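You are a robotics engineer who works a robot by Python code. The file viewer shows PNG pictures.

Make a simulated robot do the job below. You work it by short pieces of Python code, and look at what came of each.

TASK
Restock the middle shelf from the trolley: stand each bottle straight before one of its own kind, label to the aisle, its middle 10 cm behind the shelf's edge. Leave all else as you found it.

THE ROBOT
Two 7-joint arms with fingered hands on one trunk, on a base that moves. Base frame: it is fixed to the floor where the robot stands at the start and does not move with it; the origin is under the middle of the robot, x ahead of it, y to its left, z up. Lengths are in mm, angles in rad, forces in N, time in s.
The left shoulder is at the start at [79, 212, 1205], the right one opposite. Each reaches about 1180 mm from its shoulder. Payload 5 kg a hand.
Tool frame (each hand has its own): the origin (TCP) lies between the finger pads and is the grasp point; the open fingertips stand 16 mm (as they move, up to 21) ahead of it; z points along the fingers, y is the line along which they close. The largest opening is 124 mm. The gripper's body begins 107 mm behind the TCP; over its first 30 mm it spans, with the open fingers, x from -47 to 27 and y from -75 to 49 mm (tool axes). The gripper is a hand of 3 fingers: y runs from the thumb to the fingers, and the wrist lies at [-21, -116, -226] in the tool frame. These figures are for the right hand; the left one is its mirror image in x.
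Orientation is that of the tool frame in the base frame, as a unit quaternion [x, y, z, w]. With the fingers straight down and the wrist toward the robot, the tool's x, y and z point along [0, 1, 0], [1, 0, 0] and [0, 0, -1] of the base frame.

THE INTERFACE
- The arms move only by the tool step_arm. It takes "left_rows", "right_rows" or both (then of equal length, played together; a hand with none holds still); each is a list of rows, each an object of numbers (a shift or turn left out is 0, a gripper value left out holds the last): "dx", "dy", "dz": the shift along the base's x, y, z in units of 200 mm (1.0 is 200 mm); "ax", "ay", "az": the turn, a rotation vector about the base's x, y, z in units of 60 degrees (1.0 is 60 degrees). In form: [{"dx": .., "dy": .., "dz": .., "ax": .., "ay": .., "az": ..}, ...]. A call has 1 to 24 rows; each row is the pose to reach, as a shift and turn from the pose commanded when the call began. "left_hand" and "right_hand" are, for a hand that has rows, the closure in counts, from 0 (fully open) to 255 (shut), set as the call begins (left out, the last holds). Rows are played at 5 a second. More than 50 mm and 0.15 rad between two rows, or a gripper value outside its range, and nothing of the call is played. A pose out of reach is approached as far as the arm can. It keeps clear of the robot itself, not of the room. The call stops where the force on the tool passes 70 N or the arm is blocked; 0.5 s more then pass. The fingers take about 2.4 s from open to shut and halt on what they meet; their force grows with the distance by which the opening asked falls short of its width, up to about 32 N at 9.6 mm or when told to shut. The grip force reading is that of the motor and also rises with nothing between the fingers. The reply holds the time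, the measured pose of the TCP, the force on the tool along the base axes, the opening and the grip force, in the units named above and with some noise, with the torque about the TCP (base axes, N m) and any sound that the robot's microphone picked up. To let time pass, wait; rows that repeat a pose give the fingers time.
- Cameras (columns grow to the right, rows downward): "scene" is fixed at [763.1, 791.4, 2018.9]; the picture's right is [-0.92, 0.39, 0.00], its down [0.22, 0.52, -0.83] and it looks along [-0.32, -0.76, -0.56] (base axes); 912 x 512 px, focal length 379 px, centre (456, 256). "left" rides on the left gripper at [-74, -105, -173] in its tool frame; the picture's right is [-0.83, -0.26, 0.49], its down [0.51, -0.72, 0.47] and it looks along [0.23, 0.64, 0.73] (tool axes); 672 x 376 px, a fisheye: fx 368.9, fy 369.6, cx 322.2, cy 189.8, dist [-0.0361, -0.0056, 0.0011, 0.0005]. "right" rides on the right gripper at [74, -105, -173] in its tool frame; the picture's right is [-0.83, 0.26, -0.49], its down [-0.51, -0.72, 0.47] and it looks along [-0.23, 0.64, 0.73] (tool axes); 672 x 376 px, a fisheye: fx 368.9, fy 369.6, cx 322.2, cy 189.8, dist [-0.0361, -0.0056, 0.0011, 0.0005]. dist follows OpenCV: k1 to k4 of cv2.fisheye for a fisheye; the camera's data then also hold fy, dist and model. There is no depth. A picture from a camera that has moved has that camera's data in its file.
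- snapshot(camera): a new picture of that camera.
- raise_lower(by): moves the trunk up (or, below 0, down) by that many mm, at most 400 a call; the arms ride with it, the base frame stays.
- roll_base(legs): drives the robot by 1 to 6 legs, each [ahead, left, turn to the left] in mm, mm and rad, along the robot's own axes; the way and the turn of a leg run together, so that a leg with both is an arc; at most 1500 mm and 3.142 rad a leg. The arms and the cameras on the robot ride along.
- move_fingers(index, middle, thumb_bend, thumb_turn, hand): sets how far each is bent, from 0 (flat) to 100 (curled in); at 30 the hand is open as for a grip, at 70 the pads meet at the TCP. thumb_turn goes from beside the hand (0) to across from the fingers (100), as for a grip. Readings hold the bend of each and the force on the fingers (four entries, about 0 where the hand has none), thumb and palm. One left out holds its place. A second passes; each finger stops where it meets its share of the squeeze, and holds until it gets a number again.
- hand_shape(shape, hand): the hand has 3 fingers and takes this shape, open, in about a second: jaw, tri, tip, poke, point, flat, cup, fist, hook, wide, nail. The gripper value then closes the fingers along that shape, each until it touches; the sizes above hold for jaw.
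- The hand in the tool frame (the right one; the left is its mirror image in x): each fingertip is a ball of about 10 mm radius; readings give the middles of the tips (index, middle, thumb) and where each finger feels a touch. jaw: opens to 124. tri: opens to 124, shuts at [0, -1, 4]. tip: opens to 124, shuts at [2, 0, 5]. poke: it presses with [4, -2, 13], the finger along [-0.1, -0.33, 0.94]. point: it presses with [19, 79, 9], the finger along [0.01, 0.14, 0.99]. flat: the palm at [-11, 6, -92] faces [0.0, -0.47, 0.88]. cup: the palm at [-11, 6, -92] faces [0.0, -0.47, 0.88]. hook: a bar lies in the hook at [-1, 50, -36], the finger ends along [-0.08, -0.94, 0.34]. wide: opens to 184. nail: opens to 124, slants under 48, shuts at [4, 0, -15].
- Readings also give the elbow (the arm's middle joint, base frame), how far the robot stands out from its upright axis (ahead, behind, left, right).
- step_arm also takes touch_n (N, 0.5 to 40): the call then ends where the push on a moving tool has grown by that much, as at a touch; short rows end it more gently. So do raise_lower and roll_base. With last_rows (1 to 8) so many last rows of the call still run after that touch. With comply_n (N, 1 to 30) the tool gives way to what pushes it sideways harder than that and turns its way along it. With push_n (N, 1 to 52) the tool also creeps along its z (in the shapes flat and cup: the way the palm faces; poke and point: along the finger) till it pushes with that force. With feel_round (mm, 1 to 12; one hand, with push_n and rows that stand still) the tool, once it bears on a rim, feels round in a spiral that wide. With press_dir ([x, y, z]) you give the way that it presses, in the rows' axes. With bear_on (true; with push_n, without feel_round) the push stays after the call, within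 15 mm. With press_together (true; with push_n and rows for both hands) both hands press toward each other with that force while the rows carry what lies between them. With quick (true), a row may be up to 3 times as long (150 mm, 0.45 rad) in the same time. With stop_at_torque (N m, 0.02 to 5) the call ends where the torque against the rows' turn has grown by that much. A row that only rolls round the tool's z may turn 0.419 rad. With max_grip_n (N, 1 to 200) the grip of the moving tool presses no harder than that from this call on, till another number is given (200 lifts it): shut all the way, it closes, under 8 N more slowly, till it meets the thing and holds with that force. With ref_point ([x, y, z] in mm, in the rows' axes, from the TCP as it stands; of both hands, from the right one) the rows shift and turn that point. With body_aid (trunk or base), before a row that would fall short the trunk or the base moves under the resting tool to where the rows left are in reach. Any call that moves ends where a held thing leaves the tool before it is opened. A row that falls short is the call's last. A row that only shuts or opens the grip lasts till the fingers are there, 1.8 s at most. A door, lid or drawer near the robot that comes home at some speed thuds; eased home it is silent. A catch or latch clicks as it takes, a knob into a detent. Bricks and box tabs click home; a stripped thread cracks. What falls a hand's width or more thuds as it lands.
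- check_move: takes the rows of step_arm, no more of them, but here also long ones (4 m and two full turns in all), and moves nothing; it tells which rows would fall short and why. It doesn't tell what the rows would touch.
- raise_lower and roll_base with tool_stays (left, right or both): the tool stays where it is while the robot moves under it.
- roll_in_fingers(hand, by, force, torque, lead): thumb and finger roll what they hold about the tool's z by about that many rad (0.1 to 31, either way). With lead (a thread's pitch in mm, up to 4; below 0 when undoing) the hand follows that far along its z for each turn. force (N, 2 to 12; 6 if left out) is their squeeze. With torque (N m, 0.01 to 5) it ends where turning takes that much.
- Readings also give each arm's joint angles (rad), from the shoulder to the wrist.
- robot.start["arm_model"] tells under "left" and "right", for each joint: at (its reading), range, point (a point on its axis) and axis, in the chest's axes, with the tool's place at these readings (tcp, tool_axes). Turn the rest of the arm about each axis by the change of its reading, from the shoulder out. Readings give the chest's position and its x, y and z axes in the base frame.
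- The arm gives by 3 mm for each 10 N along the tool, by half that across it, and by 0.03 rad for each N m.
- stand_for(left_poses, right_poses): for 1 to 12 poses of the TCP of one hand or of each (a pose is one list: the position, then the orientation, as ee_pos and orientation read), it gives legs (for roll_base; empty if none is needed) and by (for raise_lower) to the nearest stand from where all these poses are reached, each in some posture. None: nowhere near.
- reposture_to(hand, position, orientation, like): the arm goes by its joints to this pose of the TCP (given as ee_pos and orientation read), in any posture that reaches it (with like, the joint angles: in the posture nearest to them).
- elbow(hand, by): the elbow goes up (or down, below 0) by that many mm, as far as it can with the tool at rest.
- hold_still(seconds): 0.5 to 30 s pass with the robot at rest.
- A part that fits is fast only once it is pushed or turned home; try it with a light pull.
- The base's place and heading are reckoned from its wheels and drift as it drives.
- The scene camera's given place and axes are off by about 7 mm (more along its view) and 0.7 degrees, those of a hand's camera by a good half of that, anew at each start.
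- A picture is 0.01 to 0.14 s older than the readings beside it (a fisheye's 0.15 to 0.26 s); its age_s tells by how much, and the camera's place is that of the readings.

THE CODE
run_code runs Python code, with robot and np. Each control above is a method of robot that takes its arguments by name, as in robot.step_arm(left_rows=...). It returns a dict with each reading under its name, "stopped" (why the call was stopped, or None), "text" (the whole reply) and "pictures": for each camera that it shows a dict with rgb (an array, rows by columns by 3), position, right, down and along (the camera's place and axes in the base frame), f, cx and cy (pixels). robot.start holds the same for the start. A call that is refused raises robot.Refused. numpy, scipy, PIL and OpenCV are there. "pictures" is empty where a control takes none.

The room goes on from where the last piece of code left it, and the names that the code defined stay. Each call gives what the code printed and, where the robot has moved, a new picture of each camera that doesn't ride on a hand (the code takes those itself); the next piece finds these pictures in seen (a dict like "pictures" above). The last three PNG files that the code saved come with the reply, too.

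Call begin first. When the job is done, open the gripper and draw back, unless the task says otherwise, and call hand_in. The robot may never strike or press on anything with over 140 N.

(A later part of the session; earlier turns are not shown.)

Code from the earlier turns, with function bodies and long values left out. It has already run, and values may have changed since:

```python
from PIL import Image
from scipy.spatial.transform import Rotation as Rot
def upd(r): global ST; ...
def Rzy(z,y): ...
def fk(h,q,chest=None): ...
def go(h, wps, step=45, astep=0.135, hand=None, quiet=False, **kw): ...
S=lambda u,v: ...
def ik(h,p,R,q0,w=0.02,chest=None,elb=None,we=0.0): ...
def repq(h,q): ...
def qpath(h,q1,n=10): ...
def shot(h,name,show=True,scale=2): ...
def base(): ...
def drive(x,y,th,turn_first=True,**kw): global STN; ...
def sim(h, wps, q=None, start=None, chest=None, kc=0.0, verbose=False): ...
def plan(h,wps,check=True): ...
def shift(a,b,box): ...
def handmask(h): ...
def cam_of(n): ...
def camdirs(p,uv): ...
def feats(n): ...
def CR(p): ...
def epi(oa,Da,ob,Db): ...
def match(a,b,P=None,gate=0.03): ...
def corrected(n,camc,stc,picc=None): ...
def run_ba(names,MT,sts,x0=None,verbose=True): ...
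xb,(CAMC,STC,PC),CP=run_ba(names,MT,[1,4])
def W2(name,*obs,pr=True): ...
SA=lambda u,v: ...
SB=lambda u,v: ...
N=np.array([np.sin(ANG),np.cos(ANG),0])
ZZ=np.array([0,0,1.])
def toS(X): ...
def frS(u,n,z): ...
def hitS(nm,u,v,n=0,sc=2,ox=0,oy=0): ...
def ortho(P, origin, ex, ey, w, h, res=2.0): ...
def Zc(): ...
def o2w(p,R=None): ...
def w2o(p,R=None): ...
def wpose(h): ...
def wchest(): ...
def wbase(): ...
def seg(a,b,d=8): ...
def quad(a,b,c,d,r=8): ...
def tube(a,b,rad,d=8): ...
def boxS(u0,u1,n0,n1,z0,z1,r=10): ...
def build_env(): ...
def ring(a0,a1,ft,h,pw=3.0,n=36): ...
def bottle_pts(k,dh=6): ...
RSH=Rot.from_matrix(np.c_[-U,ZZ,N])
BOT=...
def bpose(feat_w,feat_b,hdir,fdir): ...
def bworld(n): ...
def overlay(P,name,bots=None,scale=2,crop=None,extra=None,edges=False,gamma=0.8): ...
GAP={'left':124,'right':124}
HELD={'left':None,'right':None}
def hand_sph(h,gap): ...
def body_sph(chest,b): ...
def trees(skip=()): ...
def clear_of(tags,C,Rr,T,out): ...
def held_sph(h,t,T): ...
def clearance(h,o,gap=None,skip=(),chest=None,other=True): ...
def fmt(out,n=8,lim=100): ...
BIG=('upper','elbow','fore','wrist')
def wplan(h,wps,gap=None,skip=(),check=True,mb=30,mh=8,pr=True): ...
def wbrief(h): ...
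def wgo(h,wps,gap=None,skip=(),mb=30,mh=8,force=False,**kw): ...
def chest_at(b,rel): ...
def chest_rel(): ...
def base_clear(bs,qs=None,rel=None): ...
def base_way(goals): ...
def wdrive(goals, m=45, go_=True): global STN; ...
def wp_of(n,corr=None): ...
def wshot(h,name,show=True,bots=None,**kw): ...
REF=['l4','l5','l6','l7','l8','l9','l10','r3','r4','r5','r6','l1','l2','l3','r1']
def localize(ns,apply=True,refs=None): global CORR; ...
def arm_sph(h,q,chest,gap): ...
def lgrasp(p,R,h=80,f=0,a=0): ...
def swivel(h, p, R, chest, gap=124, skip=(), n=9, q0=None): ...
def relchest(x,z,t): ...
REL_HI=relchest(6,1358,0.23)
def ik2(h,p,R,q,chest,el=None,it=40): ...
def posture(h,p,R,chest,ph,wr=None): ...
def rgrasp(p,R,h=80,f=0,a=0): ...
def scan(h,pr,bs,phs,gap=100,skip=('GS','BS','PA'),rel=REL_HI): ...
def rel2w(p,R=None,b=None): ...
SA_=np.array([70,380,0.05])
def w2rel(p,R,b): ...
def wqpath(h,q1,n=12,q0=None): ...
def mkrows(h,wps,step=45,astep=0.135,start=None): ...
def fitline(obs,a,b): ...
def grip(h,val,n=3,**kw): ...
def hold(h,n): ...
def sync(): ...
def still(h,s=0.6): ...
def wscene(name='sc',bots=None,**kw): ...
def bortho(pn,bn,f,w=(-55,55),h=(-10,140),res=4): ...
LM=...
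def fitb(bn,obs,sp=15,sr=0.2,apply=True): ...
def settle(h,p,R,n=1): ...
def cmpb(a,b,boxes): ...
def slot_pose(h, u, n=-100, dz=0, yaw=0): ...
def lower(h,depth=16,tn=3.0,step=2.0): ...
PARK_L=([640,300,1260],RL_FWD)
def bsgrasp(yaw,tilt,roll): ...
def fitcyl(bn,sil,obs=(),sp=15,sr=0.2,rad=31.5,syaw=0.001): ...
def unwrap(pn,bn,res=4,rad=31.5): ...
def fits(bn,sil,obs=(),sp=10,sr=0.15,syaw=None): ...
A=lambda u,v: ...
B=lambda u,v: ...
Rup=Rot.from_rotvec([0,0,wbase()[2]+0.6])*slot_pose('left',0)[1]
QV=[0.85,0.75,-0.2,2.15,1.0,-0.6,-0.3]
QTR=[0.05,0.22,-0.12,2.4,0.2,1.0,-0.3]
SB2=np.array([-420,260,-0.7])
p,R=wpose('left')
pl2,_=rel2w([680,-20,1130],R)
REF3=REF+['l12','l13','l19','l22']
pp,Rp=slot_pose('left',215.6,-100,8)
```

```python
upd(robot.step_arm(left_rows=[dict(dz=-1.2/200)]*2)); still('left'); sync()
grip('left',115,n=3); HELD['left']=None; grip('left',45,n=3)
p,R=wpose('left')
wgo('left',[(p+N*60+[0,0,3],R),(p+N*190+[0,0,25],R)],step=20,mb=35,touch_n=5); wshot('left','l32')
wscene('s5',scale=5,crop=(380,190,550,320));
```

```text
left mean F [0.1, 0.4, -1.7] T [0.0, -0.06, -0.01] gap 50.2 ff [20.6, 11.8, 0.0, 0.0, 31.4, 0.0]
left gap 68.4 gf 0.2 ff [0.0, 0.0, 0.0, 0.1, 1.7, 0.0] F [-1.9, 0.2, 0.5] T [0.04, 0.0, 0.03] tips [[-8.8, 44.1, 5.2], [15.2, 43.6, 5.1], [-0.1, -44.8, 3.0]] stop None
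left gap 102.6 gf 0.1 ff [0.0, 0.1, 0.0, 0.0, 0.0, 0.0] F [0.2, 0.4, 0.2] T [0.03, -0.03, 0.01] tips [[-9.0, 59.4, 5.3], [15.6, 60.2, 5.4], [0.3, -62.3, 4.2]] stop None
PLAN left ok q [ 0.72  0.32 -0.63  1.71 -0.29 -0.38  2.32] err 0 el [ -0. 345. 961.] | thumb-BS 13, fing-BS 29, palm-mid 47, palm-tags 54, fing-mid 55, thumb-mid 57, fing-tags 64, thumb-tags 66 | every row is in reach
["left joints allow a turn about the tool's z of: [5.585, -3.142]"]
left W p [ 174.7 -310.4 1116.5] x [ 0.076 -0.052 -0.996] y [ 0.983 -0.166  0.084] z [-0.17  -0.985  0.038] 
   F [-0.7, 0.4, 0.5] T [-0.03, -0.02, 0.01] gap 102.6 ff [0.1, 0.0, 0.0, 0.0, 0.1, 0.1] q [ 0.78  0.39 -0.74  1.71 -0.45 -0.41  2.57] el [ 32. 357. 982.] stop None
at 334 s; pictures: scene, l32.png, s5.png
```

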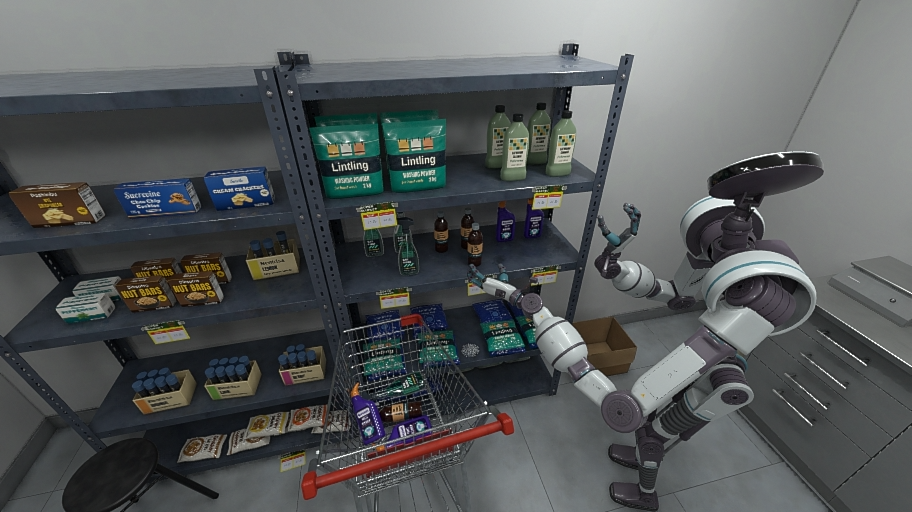

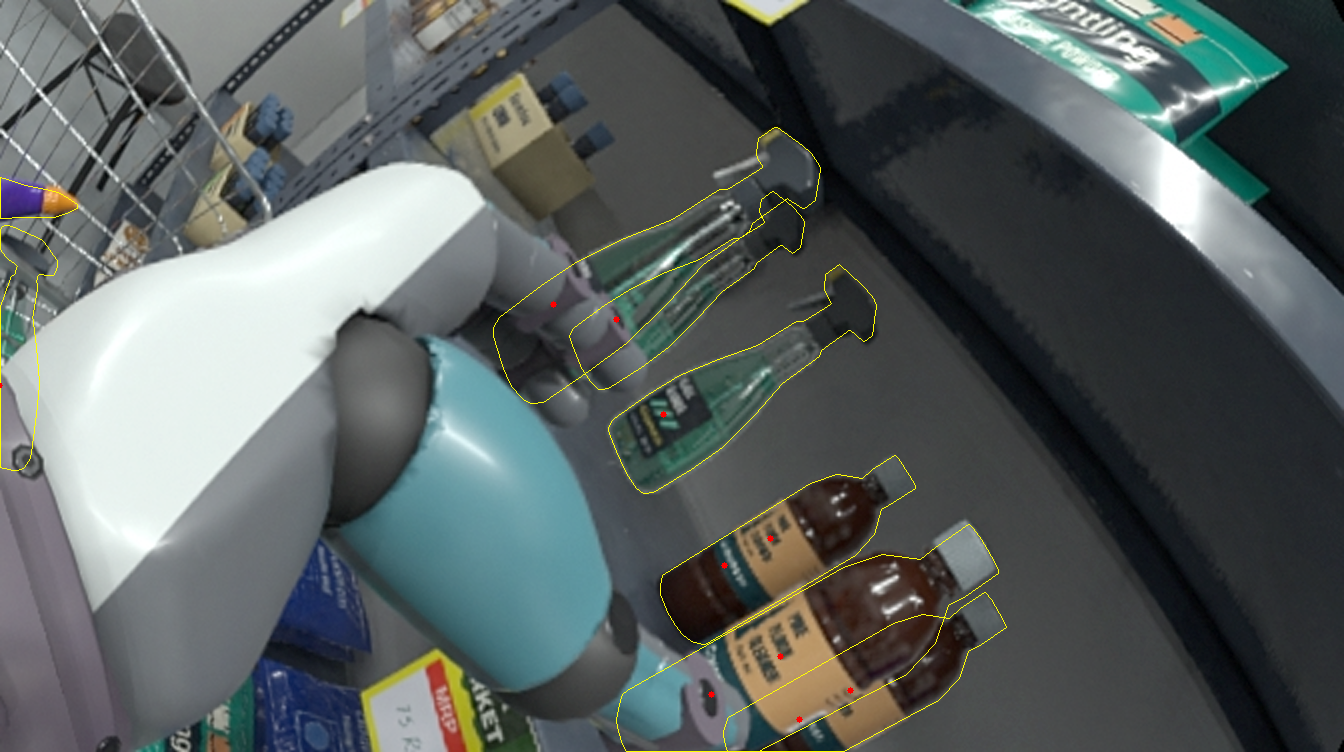

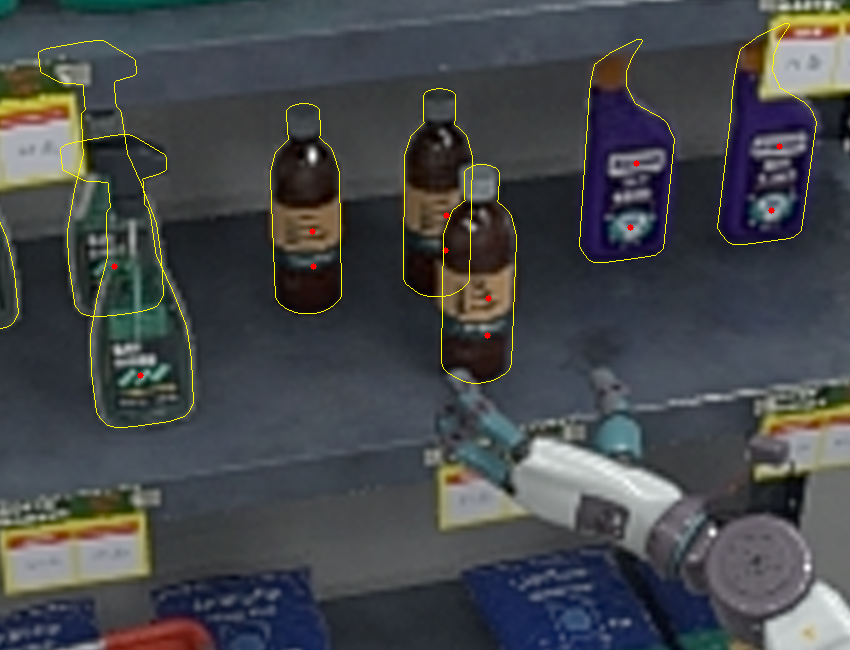

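```python
BOT['BS']=('B',frS(217,-100,1009),RSH); GAP['left']=103
fits('PA',[('r9',583,292),('r9',555,360),('r9',524,445),('r9',625,480),('l2',775,197),('l2',850,152),('l2',890,128),('l2',748,150),('l3',845,218),('l3',930,190),('l3',818,135),('l3',930,87),('l1',765,221),('l1',870,176),('r1',500,398),('r1',560,400)],
 [('l0','tip',1068,409),('l1','tip',973,71),('l2','tip',989,18),('l3','tip',1080,92),('r9','tip',518,620),('l1','brand',839,114),('l2','brand',839,77),('l3','brand',940,117),('r9','brand',607,448),('l1','logo',768,151),('l2','logo',775,122),('l3','logo',861,145),('r9','logo',635,363),('r9','capb',568,572),('l3','capb',1025,80)])
fits('PB',[('r9',365,180),('r9',432,104),('r9',500,290),('r9',560,190),('r9',440,247),('l2',768,422),('l2',861,405),('l2',835,260),('l2',735,290)],
 [('l1','brand',765,298),('l2','brand',774,283),('l3','brand',846,300),('r9','brand',523,222),('r8','brand',368,545),('r10','brand',288,707),('l1','logo',783,378),('l2','logo',793,371),('l3','logo',861,382),('r9','logo',441,166),('r8','logo',283,487),('r10','logo',188,638),('r9','capb',627,265),('l2','capb',733,198),('r15','tip',630,570)])
fits('BL',[('r9',320,262),('r9',370,211),('r9',390,335),('r9',450,393),('r9',440,252),('r9',505,320),('r8',168,585),('r8',215,530),('r8',300,700),('r8',345,625),('l2',850,290),('l2',930,280),('l2',935,375),('l2',900,388),('l2',847,200),('l2',926,200),('l3',912,260),('l3',982,260),('l3',950,393),('l3',985,380)],sp=15,sr=0.25)
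fits('GL',[('r9',165,405),('r9',222,316),('r9',260,480),('r9',320,380),('l2',1030,416),('l2',1120,398),('l2',1000,320),('l2',1100,300)],
 [('l1','str',1013,331),('l2','str',1053,336),('l3','str',1082,343),('r9','str',253,402),('r9','col',455,530),('l2','col',989,125),('l1','col',952,166),('l2','TL',1006,287),('l2','TR',1075,274),('l2','BR',1098,375),('l2','BL',1031,389)])
im=[overlay(CP['r9'],None,['PA','PB','BL','GL'],3,(60,30,360,330)),overlay(CP['l2'],None,['PA','PB','BL','GL'],3,(330,0,630,300))]
Image.fromarray(np.concatenate(im,1)).save('o.png')
Image.fromarray(np.concatenate([unwrap('r9','BL',rad=32.5),unwrap('r8','BL',rad=32.5),unwrap('l2','BL',rad=32.5)],1)).save('u.png')
```

```text
fit PA shift [-2.2 -1.5 -0.4] rot deg [ 1.7  3.9 -1.8] sd [1.1 0.6 0.9] [0.5 1.4 0.6] res [ 0.4  0.8  1.1  0.5  0.   1.5  2.   0.9 -0.3 -0.1  1.5  0.3 -0.2 -3.  -4.8 -1.8 -0.  -0.6  0.5  0.2 -0.2 -0.3  0.2 -0.4  1.4 -1.6 -0.2  0.5  1.   0.1 -0.2
  0.2 -0.7  0.   1.2  0.1  1.3 -1.1  0.1  0.2 -1.  -0.3 -1.4  0.2 -0.8  0.1]
   base [746.5 -82.6 598.9] up [ 0.065 -0.886  0.46 ] label [0.558 0.414 0.719]
fit PB shift [-1.6 -0.4 -2. ] rot deg [1.  3.1 0.6] sd [0.9 0.4 1.7] [1.  1.8 0.5] res [ 0.7 -0.2 -0.1  0.2  0.1 -0.7 -1.6 -1.8  1.1 -0.4 -0.8 -0.3 -1.   0.5 -1.  -1.2 -1.  -0.6 -1.  -1.2 -0.9  0.3 -1.1  0.4 -1.4  0.2 -1.6 -0.  -0.8 -0.3 -0.1
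 -0.4  0.3 -3.1 -0.1  0.  -2.  -0.4 -0.1]
   base [530.3 -60.1 594.6] up [ 0.996 -0.068  0.058] label [-0.049  0.118  0.992]
fit BL shift [ 2.6 -4.5 20.3] rot deg [ 6.5 -0.   0.5] sd [0.4 0.8 2.4] [2.2 0.1 0.6] res [-0.   1.5  2.2  1.2 -2.6  1.1 -0.4  0.4  3.5  0.1  1.9 -0.7 -0.7 -0.5  0.2 -3.   1.4  0.3 -0.1 -0.7]
   base [ 542.6 -139.7  610.6] up [ 0.976 -0.186  0.113] label [-0.111  0.022  0.994]
fit GL shift [-2.8 -2.9 -8.2] rot deg [-2.6  0.3  1.6] sd [0.5 0.5 2.1] [1.3 2.3 0.4] res [ 1.1  0.9 -0.3  1.3  1.4 -0.4  0.3  2.2 -0.9  0.8 -0.3 -0.4 -1.8  0.1 -0.1 -1.8 -0.6 -2.8  2.5 -1.6 -0.2 -3.   0.3  1.9  1.7 -1.5  2.  -2.6 -0.5 -1. ]
   base [ 489.8 -272.   617.8] up [ 1.    -0.    -0.029] label [0.028 0.163 0.986]
at 334 s; pictures: o.png, u.png
```

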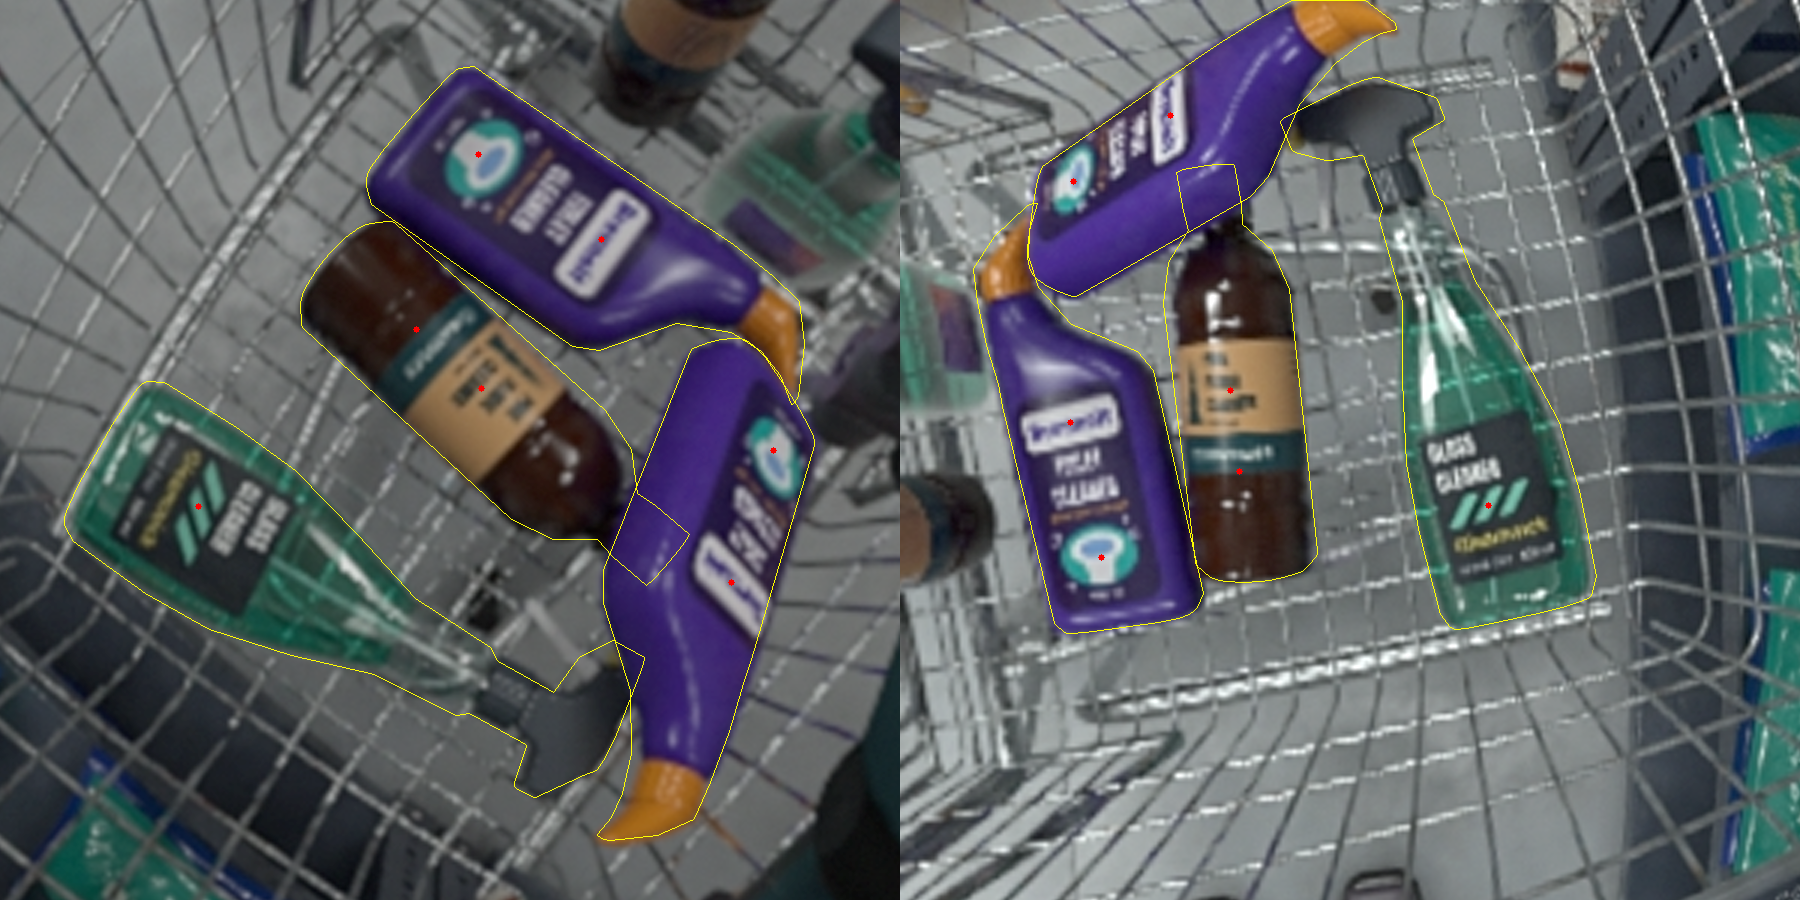

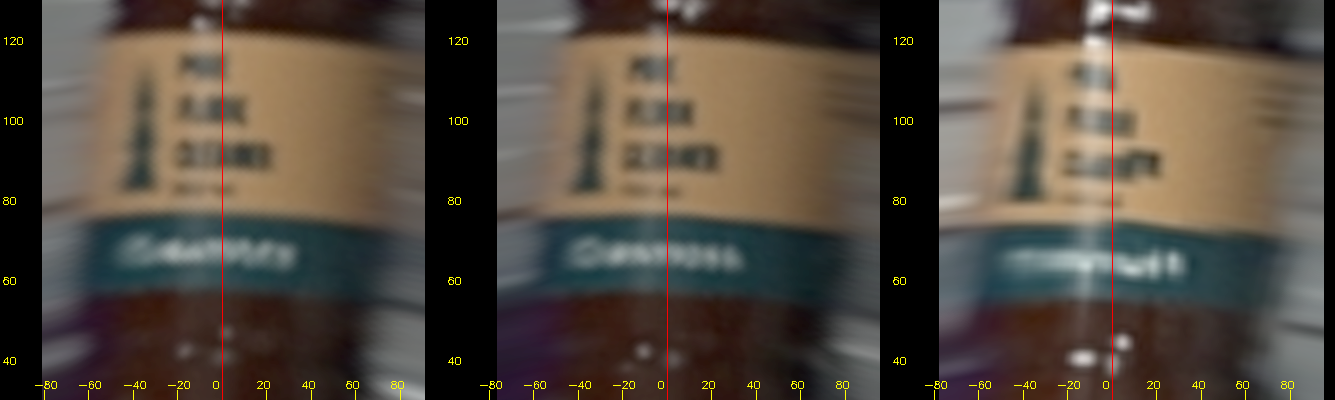

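```python
LM['B'].update(clean=(0,88,32.5),floor=(-3,99.5,32.4),pine=(-5.5,110.5,32),brand=(-1.5,63,32.5),tree=(-21.3,90,24.5))
fitb('BL',[('r9','clean',440,322),('r8','clean',298,648),('l2','clean',888,268),('l1','clean',862,281),('l3','clean',959,291),('r9','brand',417,295),('r8','brand',274,620),('l2','brand',882,303),('l1','brand',868,311),('l3','brand',948,320),('r17','clean',977,722),('r17','tree',968,708),('r9',(0,175,0),520,408),('l2',(0,175,0),878,155),('r17',(0,175,0),1022,600)],sp=20)
k,p,R=BOT['PA']; ch=chest_at(SA_,REL_HI)
def pagrasp(a,h,al,f=0):
    z=-np.array([np.cos(al),np.sin(al),0]); Rt=R*Rzy(z,[0,0,-1]); return p+R.apply(np.array([a,h,f])-z*4),Rt
for al in(0.3,0.6,0.9):
    for a,hh in((8,128),(15,120),(0,135),(10,110)):
        pr=pagrasp(a,hh,al); qs=posture('right',*pr,ch,1.6,[(1.5,-0.8,-1.0)])
        if qs:
            c=clearance('right',[(qs[0],)],60,(),ch,False); print(al,a,hh,qs[0].round(1).tolist(),fmt(c,8,100))
```

```text
fit BL shift [ -9.7   2.2 -22.4] rot deg [  1.1  23.8 -10.3] sd [1.5 0.6 1. ] [1.1 3.6 1.2] res [-2.7 -1.2 -2.7 -1.  -0.8 -1.4  3.6 -0.7 -3.5 -2.8 -1.3 -2.7 -2.9 -2.5  0.3 -2.4 -0.9 -1.3 -0.5 -2.8  3.   3.5 -1.9 -3.1  3.4  1.3  0.4 -2.2 -1.4  1.5]
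   base [ 553.7 -113.9  590.5] up [ 0.929 -0.358  0.093] label [-0.23  -0.363  0.903]
0.3 15 120 [0.6, 1.0, -0.9, 1.4, 0.8, -0.9, -3.0] fing-BL -1, fore-tr_near 6, thumb-PA 9, fing-PA 10, fing-GL 27, fing-tr_floor 37, thumb-tr_far 42, thumb-BL 61
0.3 10 110 [0.7, 1.0, -1.0, 1.3, 0.7, -0.9, -3.0] fing-BL -9, fore-tr_near 2, fing-PA 9, thumb-PA 10, fing-GL 25, fing-tr_floor 31, thumb-tr_far 40, palm-PA 56
at 334 s; pictures: none, as the robot has not moved
```

```python
BOT['BL']=('B',*bpose((602,-148,633),(0,63,32.5),(1,-0.19,0.05),(0,0,1)))
fitb('BL',[('r9','clean',440,322),('r8','clean',298,648),('l2','clean',888,268),('l1','clean',862,281),('l3','clean',959,291),('r9','brand',417,295),('r8','brand',274,620),('l2','brand',882,303),('l1','brand',868,311),('l3','brand',948,320),('r9',(0,175,0),520,408),('l2',(0,175,0),878,155),('l1',(0,175,0),855,190),('r1',(0,175,0),521,404)],sp=20,sr=0.1)
k,p,R=BOT['PA']
for b in [SA_,(130,330,0.0),(150,300,-0.2)]:
  ch=chest_at(b,REL_HI)
  for al in(0.4,0.8):
    for ph in(1.6,2.0):
        pr=pagrasp(8,128,al)
        for q in posture('right',*pr,ch,ph,[(1.0,-0.8,-2.5),(-2,0.9,0.3),(1,-0.9,2.6)]):
            c=clearance('right',[(q,)],60,(),ch,False); print(b[0],al,ph,q.round(1).tolist(),fmt(c,7,100))
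print([fmt({k:v for k,v in base_clear([b]).items() if k[0]=='body'},3,140) for b in [(130,330,0.0),(150,300,-0.2)]])
```

```text
fit BL shift [ 1.5  2.6 -2.5] rot deg [-0.4  4.2 -4.5] sd [1.9 0.6 2.2] [1.3 4.3 1.4] res [-1.8 -1.8 -1.7 -1.8 -1.9 -1.7  3.2 -1.2 -3.4 -2.9 -1.9 -2.5 -3.2 -2.4  0.7 -2.4  0.1 -1.5  1.  -2.7  1.8  0.9  1.4 -0.8 -0.2 -2.4 -3.1  2.9]
   base [ 545.8 -130.9  596.1] up [ 0.964 -0.262  0.039] label [-0.058 -0.064  0.996]
70.0 0.4 1.6 [0.7, 1.0, -0.9, 1.3, -2.2, 0.9, -0.1] fing-BL 7, fing-PA 9, thumb-PA 11, fore-tr_near 18, fing-GL 19, thumb-tr_far 35, fing-tr_floor 37
70.0 0.4 2.0 [1.1, 1.1, -1.6, 1.3, -2.1, 0.7, 0.1] fing-BL 7, fing-PA 9, thumb-PA 11, fing-GL 19, thumb-tr_far 35, fing-tr_floor 37, fore-tr_near 55
70.0 0.8 1.6 [0.8, 1.0, -1.0, 1.0, -1.7, 1.0, -0.8] fing-PA 9, thumb-PA 11, fing-BL 12, fing-GL 15, cam-tr_far 21, thumb-tr_far 34, fing-tr_floor 36
70.0 0.8 1.6 [0.8, 1.0, -1.0, 1.0, 1.4, -1.0, 2.4] fing-PA 9, thumb-PA 11, fing-BL 12, fing-GL 15, cam-tr_far 21, thumb-tr_far 34, fing-tr_floor 36
70.0 0.8 2.0 [1.1, 1.1, -1.6, 1.0, -1.3, 0.8, -0.8] fing-PA 9, thumb-PA 11, fing-BL 12, fing-GL 15, cam-tr_far 21, thumb-tr_far 34, fing-tr_floor 36
70.0 0.8 2.0 [1.1, 1.1, -1.6, 1.0, 1.8, -0.8, 2.3] fing-PA 9, thumb-PA 11, fing-BL 12, fing-GL 15, cam-tr_far 21, thumb-tr_far 34, fing-tr_floor 36
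130 0.4 1.6 [0.6, 1.0, -0.9, 1.5, -2.4, 0.9, 0.1] fing-BL 7, fing-PA 9, thumb-PA 11, fing-GL 19, fore-tr_near 25, thumb-tr_far 35, fing-tr_floor 37
130 0.4 2.0 [1.1, 1.1, -1.7, 1.5, 0.9, -0.7, -2.8] fing-BL 7, fing-PA 9, thumb-PA 11, fing-GL 19, thumb-tr_far 35, fing-tr_floor 37, palm-PA 58
130 0.4 2.0 [1.1, 1.1, -1.7, 1.5, -2.3, 0.7, 0.4] fing-BL 7, fing-PA 9, thumb-PA 11, fing-GL 19, thumb-tr_far 35, fing-tr_floor 37, palm-PA 58
130 0.8 1.6 [0.7, 1.0, -0.9, 1.3, -1.8, 1.0, -0.6] fing-PA 9, thumb-PA 11, fing-BL 12, fing-GL 15, cam-tr_far 21, thumb-tr_far 34, fing-tr_floor 36
130 0.8 1.6 [0.7, 1.0, -0.9, 1.3, 1.3, -1.0, 2.6] fing-PA 9, thumb-PA 11, fing-BL 12, fing-GL 15, cam-tr_far 21, thumb-tr_far 34, fing-tr_floor 36
130 0.8 2.0 [1.2, 1.1, -1.7, 1.3, -1.5, 0.7, -0.6] fing-PA 9, thumb-PA 11, fing-BL 12, fing-GL 15, cam-tr_far 21, thumb-tr_far 34, fing-tr_floor 36
130 0.8 2.0 [1.2, 1.1, -1.7, 1.3, 1.6, -0.7, 2.6] fing-PA 9, thumb-PA 11, fing-BL 12, fing-GL 15, cam-tr_far 21, thumb-tr_far 34, fing-tr_floor 36
150 0.4 1.6 [1.0, 0.9, -1.4, 1.5, 0.8, -0.9, -3.0] fing-BL 7, fing-PA 9, thumb-PA 11, fing-GL 19, fore-tr_near 28, thumb-tr_far 35, fing-tr_floor 37
150 0.4 1.6 [1.0, 0.9, -1.4, 1.5, -2.4, 0.9, 0.2] fing-BL 7, fing-PA 9, thumb-PA 11, fing-GL 19, fore-tr_near 28, thumb-tr_far 35, fing-tr_floor 37
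150 0.4 2.0 [1.4, 0.9, -2.0, 1.5, 0.9, -0.7, -2.7] fing-BL 7, fing-PA 9, thumb-PA 11, fing-GL 19, thumb-tr_far 35, fing-tr_floor 37, palm-PA 58
150 0.4 2.0 [1.4, 0.9, -2.0, 1.5, -2.3, 0.7, 0.4] fing-BL 7, fing-PA 9, thumb-PA 11, fing-GL 19, thumb-tr_far 35, fing-tr_floor 37, palm-PA 58
150 0.8 1.6 [1.0, 0.9, -1.3, 1.3, -1.8, 1.0, -0.5] fing-PA 9, thumb-PA 11, fing-BL 12, fing-GL 15, cam-tr_far 21, thumb-tr_far 34, fing-tr_floor 36
150 0.8 1.6 [1.0, 0.9, -1.3, 1.3, 1.3, -1.0, 2.6] fing-PA 9, thumb-PA 11, fing-BL 12, fing-GL 15, cam-tr_far 21, thumb-tr_far 34, fing-tr_floor 36
150 0.8 2.0 [1.4, 0.9, -1.9, 1.3, -1.5, 0.7, -0.5] fing-PA 9, thumb-PA 11, fing-BL 12, fing-GL 15, cam-tr_far 21, thumb-tr_far 34, fing-tr_floor 36
150 0.8 2.0 [1.4, 0.9, -1.9, 1.3, 1.6, -0.7, 2.7] fing-PA 9, thumb-PA 11, fing-BL 12, fing-GL 15, cam-tr_far 21, thumb-tr_far 34, fing-tr_floor 36
['body-handle 134', 'body-handle 140']
at 334 s; pictures: none, as the robot has not moved
```

```python
k,p,R=BOT['PA']; SP=np.array([150,320,-0.15]); ch=chest_at(SP,REL_HI)
pgA,RgA=pagrasp(8,128,0.45); MA=RgA.as_matrix()
relp,relR=RgA.inv().apply(p-pgA),RgA.inv()*R
def tool_for(pb_,Rb_,relp=relp,relR=relR): Rt=Rb_*relR.inv(); return pb_-Rt.apply(relp),Rt
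def Rupright(ang): f=np.array([np.cos(ang),np.sin(ang),0]); return Rot.from_matrix(np.c_[np.cross(ZZ,f),ZZ,f])
R1=Rupright(np.radians(85)); Rm=Rot.from_rotvec((R1*R.inv()).as_rotvec()*0.5)*R
seq=[(pgA-MA[:,2]*70,RgA),(pgA,RgA),tool_for(p+[-15,0,45],Rm),tool_for(np.array([720,-130,720.]),R1),tool_for(np.array([720,-130,980.]),Rupright(np.radians(105)))]
hov=(np.array([660,-180,1020.]),RgA)
HELD['right']=None
for q in posture('right',*hov,ch,1.6,[(1.0,-0.8,-2.5),(-2,0.9,0.3)]):
    print('hover',q.round(2),fmt(clearance('right',[(q,)],60,(),ch,True)))
    for w in seq:
        o=sim('right',[w],q=q,chest=ch); q=o[-1][0]; print('   ',q.round(2),'err %.0f'%max(a[2] for a in o),o[-1][1][3].round(),fmt(clearance('right',o,60,('PA',),ch,False),5))
```

```text
hover [ 1.23  1.42 -1.19  2.16  1.18 -1.31 -2.97] elbow-upper -41, fore-upper -8, upper-upper -8, elbow-goods 4, fore-goods 43, upper-goods 43, elbow-BS 57, fore-BS 80
    [ 1.05  1.13 -1.5   1.66  0.89 -0.85 -2.94] err 0 [ 254. -331. 1192.] elbow-upper -36, fore-upper -1, upper-upper -1, elbow-goods 11, fing-BL 45
    [ 1.09  0.98 -1.56  1.47  0.92 -0.8  -2.97] err 0 [ 308. -300. 1160.] fing-BL 7, fing-GL 19, thumb-tr_far 34, fing-tr_floor 37, fore-tr_near 51
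    [ 1.21  0.98 -1.77  1.81  0.25 -1.24 -2.65] err 0 [ 324. -303. 1182.] fing-BL 15, fing-GL 30, thumb-tr_far 39, fore-tr_near 42, fing-tr_floor 47
    [ 1.28  0.98 -1.98  1.97 -0.22 -1.64 -2.75] err 0 [ 333. -304. 1194.] fore-tr_near 6, wrist-tr_near 22, palm-tr_near 41, fing-tr_far 80, thumb-tr_far 81
    [ 1.89  1.41 -2.13  2.38 -0.08 -1.22 -3.  ] err 46 [ 181. -371. 1344.] elbow-upper -38, fore-upper -34, upper-upper -34, elbow-goods -14, fore-goods 11
hover [ 1.23  1.42 -1.19  2.16 -1.97  1.31  0.17] elbow-upper -41, fore-upper -7, upper-upper -7, elbow-goods 4, fore-goods 43, upper-goods 43, elbow-BS 57, fore-BS 80
    [ 0.95  1.12 -1.38  1.66 -2.27  0.88  0.16] err 0 [ 243. -329. 1178.] elbow-upper -36, fore-upper -1, upper-upper -1, elbow-goods 11, fing-BL 45
    [ 0.97  0.98 -1.39  1.47 -2.26  0.86  0.11] err 0 [ 290. -296. 1137.] fing-BL 7, fing-GL 19, thumb-tr_far 34, fing-tr_floor 37, fore-tr_near 40
    [ 1.03  0.99 -1.54  1.81 -2.86  1.26  0.38] err 31 [ 295. -301. 1151.] fing-BL 15, fing-GL 30, fore-tr_near 30, thumb-tr_far 39, fing-tr_floor 47
    [ 1.75  0.67 -2.57  1.98 -2.86  1.67  0.86] err 97 [ 482. -229. 1305.] wrist-tr_near 27, fore-tr_near 27, palm-tr_near 52, wrist-tr_back 71, fing-BL 74
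    [ 2.21  1.36 -2.49  2.41 -2.86  1.26  0.04] err 161 [ 198. -369. 1377.] elbow-upper -39, fore-upper -33, upper-upper -33, elbow-goods -14, fore-goods -8
at 334 s; pictures: none, as the robot has not moved
```

```python
SP=np.array([120,400,0.0]); ch=chest_at(SP,REL_HI)
pgA,RgA=pagrasp(8,127,0.55); MA=RgA.as_matrix(); relp,relR=RgA.inv().apply(p-pgA),RgA.inv()*R
hov=(np.array([720,-130,1030.]),RgA)
print(fmt({k:v for k,v in base_clear([SP]).items() if k[0]=='body'},3,140))
for ph in(1.0,1.3,1.6):
  for q in posture('right',*hov,ch,ph,[(-2,0.9,0.3)]):
    print('hover',ph,q.round(2),fmt(clearance('right',[(q,)],60,(),ch,False)))
    for w in [(pgA-MA[:,2]*70,RgA),(pgA,RgA),(pgA+[-25,0,60],RgA),hov]:
        o=sim('right',[w],q=q,chest=ch); q=o[-1][0]; print('   ',q.round(2),'err %.0f'%max(a[2] for a in o),o[-1][1][3].round(),fmt(clearance('right',o,60,('PA',),ch,False),5))
```

```text
hover 1.0 [ 0.38  1.02  0.07  1.94 -2.11  1.77 -0.24] 
    [ 0.23  0.99 -0.26  1.47 -2.19  1.1  -0.45] err 0 [ 180. -207. 1083.] fore-tr_near 21, fing-BL 49, fing-GL 50, fing-tr_floor 80, thumb-tr_far 80
    [ 0.4   0.88 -0.38  1.3  -2.24  1.08 -0.49] err 0 [ 231. -171. 1048.] fore-tr_near -8, fing-BL 8, fing-GL 18, thumb-tr_far 35, fing-tr_floor 37
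    [ 0.31  1.01 -0.35  1.48 -2.18  1.11 -0.39] err 0 [ 201. -210. 1092.] fore-tr_near 5, fing-BL 20, fing-GL 35, thumb-tr_far 44, fing-tr_floor 57
    [ 0.48  1.36 -0.29  1.94 -1.88  1.44 -0.1 ] err 0 [ 206. -277. 1254.] fore-tr_near 54, elbow-upper 65, thumb-tr_far 67, fing-BL 74, fing-tr_far 92
hover 1.3 [ 0.39  1.26 -0.13  1.94 -1.94  1.54 -0.13] elbow-upper 96
    [ 0.29  1.08 -0.42  1.47 -2.11  1.02 -0.39] err 0 [ 192. -226. 1117.] fore-tr_near 35, fing-BL 49, fing-GL 50, fing-tr_floor 80, thumb-tr_far 80
    [ 0.45  0.94 -0.51  1.3  -2.18  1.02 -0.44] err 0 [ 240. -187. 1070.] fore-tr_near 4, fing-BL 8, fing-GL 18, thumb-tr_far 35, fing-tr_floor 37
    [ 0.37  1.08 -0.49  1.48 -2.12  1.05 -0.34] err 0 [ 211. -225. 1118.] fore-tr_near 18, fing-BL 20, fing-GL 35, thumb-tr_far 44, fing-tr_floor 57
    [ 0.55  1.4  -0.4   1.94 -1.85  1.39 -0.08] err 0 [ 207. -281. 1274.] elbow-upper 55, fore-tr_near 65, thumb-tr_far 67, fing-BL 74, fore-upper 83
hover 1.6 [ 1.03  1.48 -0.95  1.94 -1.79  1.29 -0.05] elbow-upper 47, fore-upper 59, upper-upper 59, elbow-goods 72, fore-goods 95, upper-goods 95
    [ 0.76  1.26 -1.16  1.47 -1.92  0.77 -0.24] err 0 [ 246. -258. 1209.] elbow-upper 48, fing-BL 49, fing-GL 50, fore-upper 60, upper-upper 60
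    [ 0.8   1.11 -1.16  1.3  -1.94  0.78 -0.28] err 0 [ 289. -225. 1156.] fing-BL 8, fing-GL 18, thumb-tr_far 35, fing-tr_floor 37, fore-tr_near 49
    [ 0.8   1.24 -1.16  1.48 -1.95  0.82 -0.2 ] err 0 [ 259. -253. 1204.] fing-BL 20, fing-GL 35, thumb-tr_far 44, fing-tr_floor 57, fore-tr_near 59
    [ 1.06  1.48 -0.98  1.94 -1.79  1.29 -0.05] err 0 [ 212. -285. 1319.] elbow-upper 47, fore-upper 59, upper-upper 59, thumb-tr_far 67, elbow-goods 71
at 334 s; pictures: none, as the robot has not moved
```

```python
wdrive([(-480,450,-0.6),(-450,620,-0.45)])
wgo('left',[rel2w(*PARK_L)],mh=40)
ph_,Rh_=rel2w(*w2rel(*hov,SP))
qs=posture('right',ph_,Rh_,wchest(),1.35,[(-2,0.9,0.3)]); print(qs)
QV2=[0.3,0.8,-0.1,2.1,-0.8,1.2,-0.3]
w=wqpath('right',QV2,6)+wqpath('right',qs[0],6,QV2); print(np.array([a for a,b in w]).round())
wgo('right',w,mb=60,mh=60,hand=130); GAP['right']=62
wdrive([(-200,520,0.0),SP],go_=False)
```

```text
DRIVE ok Lfing-handle 60, Lpalm-handle 101, Rwrist-posts 111, Rfore-posts 119, Lfing-mid 119, Lthumb-mid 124, Lfing-tags 126, Lthumb-tags 130
base W [-481.723  451.361   -0.593] stopped None []
base W [-448.799  621.726   -0.45 ] stopped None []
PLAN left ok q [ 0.42  0.15 -0.16  2.39 -0.8  -1.28  2.11] err 0 el [-190.  809.  895.] | fing-handle 69 | every row is in reach
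["left joints allow a turn about the tool's z of: [2.967, -1.571]"]
left W p [ 257.3  614.1 1259.5] x [-0.005 -0.003 -1.   ] y [ 0.438  0.899 -0.005] z [ 0.899 -0.438 -0.003] 
   F [0.4, -0.6, -0.8] T [0.0, -0.02, 0.0] gap 102.6 ff [0.0, 0.0, 0.0, 0.1, 0.0, 0.0] q [ 0.49  0.47 -0.34  2.4  -0.74 -1.52  2.36] el [-109.  921.  946.] stop None
[array([ 0.394,  1.299, -0.166,  1.946, -1.918,  1.499, -0.118])]
[[-170.  317. 1350.]
 [-150.  336. 1327.]
 [-128.  345. 1296.]
 [-103.  341. 1257.]
 [ -78.  321. 1216.]
 [ -55.  283. 1175.]
 [ -52.  251. 1122.]
 [ -55.  201. 1075.]
 [ -65.  136. 1037.]
 [ -82.   58. 1015.]
 [-107.  -28. 1012.]
 [-139. -116. 1030.]]
PLAN right ok q [ 0.73  1.46 -0.63  1.95 -1.82  1.33 -0.06] err 0 el [-665.  -33. 1302.] |  | every row is in reach
["right joints allow a turn about the tool's z of: [4.538, -1.222]"]
right W p [-137.  -118.3 1031.3] x [ 0.065 -0.991  0.115] y [-0.678 -0.128 -0.724] z [ 0.733 -0.031 -0.68 ] 
   F [0.2, 0.1, -0.5] T [0.03, 0.0, -0.02] gap 60.4 ff [0.0, 0.0, 0.0, 0.1, 0.0, 0.0] q [ 0.68  1.44 -0.56  1.94 -1.82  1.34 -0.07] el [-665.  -34. 1298.] stop None
DRIVE ok Relbow-upper 48, Rfing-tr_near 64, Rupper-upper 68, Rfore-upper 68, Relbow-goods 79, Relbow-tags 89, Rupper-tags 96, Rfore-tags 96
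at 349 s; pictures: scene
```

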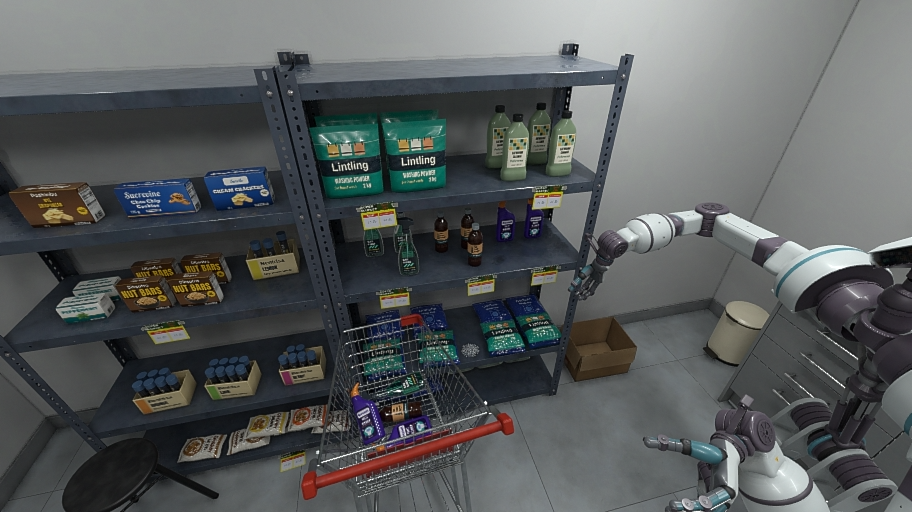

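```python
upd(robot.elbow(hand='right',by=-60))
wdrive([(-200,520,0.0),SP])
wshot('right','r21',show=False); wshot('left','l33',show=False)
REF2=REF+['l0','r0','r7','r8','r9','r10','r15','l11','l23']
localize(['r21','l33'],refs=REF2); print(wbase()); wbrief('right')
overlay(CP['r21'],'r21',edges=True);
```

```text
DRIVE ok Rfing-tr_near 65, Relbow-upper 77, Relbow-tags 95, Relbow-posts 107, Rupper-upper 114, Rfore-upper 114, Rthumb-tr_near 118, Rupper-tags 119
base W [-198.663  518.426    0.007] stopped None []
base W [122.884 394.497   0.001] stopped None []
LOC matches 841 inl 0.92 delta [-5.5 -4.1 -8.9] sd [1.3 1.2 1.3] pic [ 1.6  1.6  0.6 -0.8 -0.7 -1.   0.7 -0.7  2.2  0.8  0.7 -0.5]
[117.514 390.427  -0.008]
right W p [ 715.9 -141.2 1031.3] x [ 0.481 -0.868  0.122] y [-0.559 -0.411 -0.72 ] z [ 0.675  0.278 -0.683] 
   F [0.1, 1.2, -0.4] T [-0.02, -0.02, -0.02] gap 60.4 ff [0.0, 0.0, 0.0, 0.1, 0.0, 0.1] q [ 0.42  1.31 -0.19  1.95 -1.91  1.49 -0.11] el [ 200. -280. 1231.] stop None
at 357 s; pictures: scene, r21.png
```

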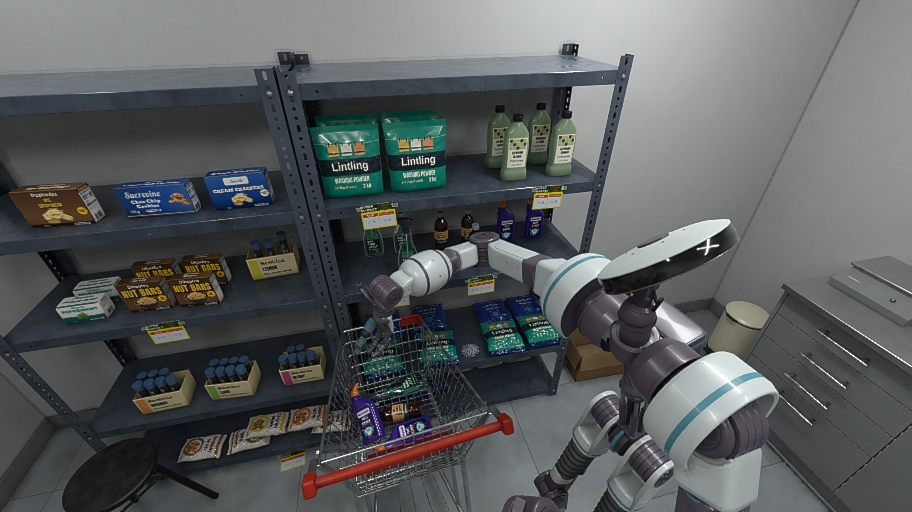

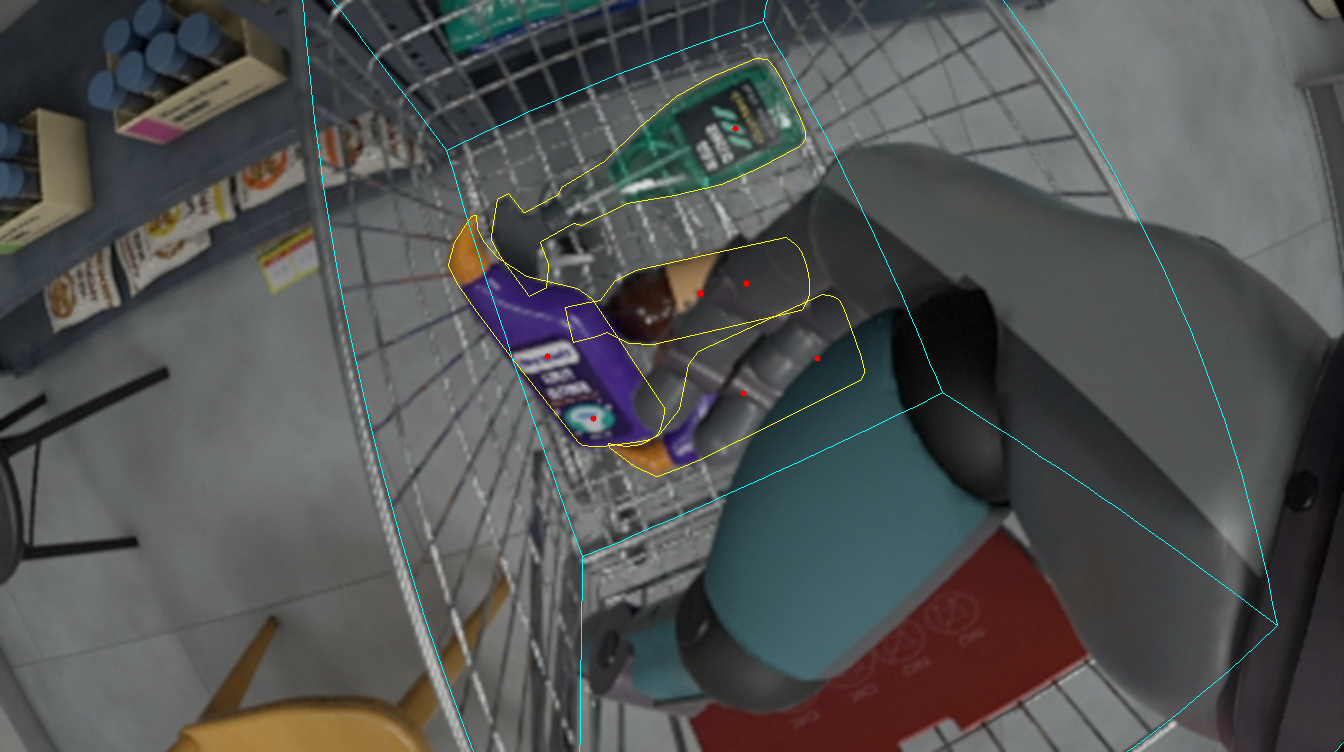

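```python
pre=pgA-MA[:,2]*60
wgo('right',[(pre+[10,20,110],RgA)],step=30)
upd(robot.elbow(hand='right',by=80)); wbrief('right')
wplan('right',[(pre,RgA),(pgA,RgA)],skip=('PA',))
wgo('right',[(pre,RgA)],step=25); wshot('right','r22');
```

```text
PLAN right ok q [ 0.33  1.18 -0.4   1.67 -2.07  1.16 -0.26] err 0 el [ 195. -258. 1162.] | elbow-upper 72, thumb-tr_far 77, fing-PA 91 | every row is in reach
["right joints allow a turn about the tool's z of: [6.283, -0.873]"]
right W p [ 716.4 -194.2  813.9] x [ 0.487 -0.865  0.118] y [-0.559 -0.412 -0.72 ] z [ 0.671  0.285 -0.684] 
   F [1.0, 0.0, 1.0] T [-0.04, 0.01, 0.02] gap 60.4 ff [0.0, 0.1, 0.0, 0.0, 0.0, 0.0] q [ 0.3   1.14 -0.32  1.66 -2.1   1.2  -0.29] el [ 189. -249. 1148.] stop None
right W p [ 716.1 -192.5  813.9] x [ 0.489 -0.864  0.119] y [-0.558 -0.414 -0.719] z [ 0.671  0.286 -0.684] 
   F [0.2, 0.7, -0.1] T [0.0, 0.01, 0.02] gap 60.4 ff [0.0, 0.0, 0.0, 0.0, 0.0, 0.0] q [ 0.58  1.3  -0.77  1.66 -1.98  1.02 -0.2 ] el [ 221. -273. 1217.] stop None
PLAN right NOT OK q [ 0.62  1.04 -0.86  1.31 -2.06  0.89 -0.33] err 0 el [ 264. -221. 1117.] | fing-BL 7, fing-GL 18, fore-tr_near 30, thumb-tr_far 34, fing-tr_floor 36, fing-tr_far 59, cam-tr_far 64, thumb-BL 68 | every row is in reach
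PLAN right ok q [ 0.54  1.18 -0.83  1.46 -2.02  0.88 -0.28] err 0 el [ 228. -253. 1163.] | fing-PA 31, thumb-PA 31, fing-BL 41, fing-GL 44, fore-tr_near 53, thumb-tr_far 73, fing-tr_floor 73, fing-tr_far 99 | every row is in reach
["right joints allow a turn about the tool's z of: [6.283, -0.698]"]
right W p [ 705.2 -212.2  705.7] x [ 0.492 -0.863  0.117] y [-0.557 -0.415 -0.72 ] z [ 0.669  0.289 -0.684] 
   F [0.0, 0.3, 0.2] T [0.02, 0.02, -0.03] gap 60.4 ff [0.0, 0.0, 0.0, 0.0, 0.0, 0.0] q [ 0.52  1.18 -0.8   1.46 -2.02  0.89 -0.29] el [ 226. -251. 1162.] stop None
at 363 s; pictures: scene, r22.png
```

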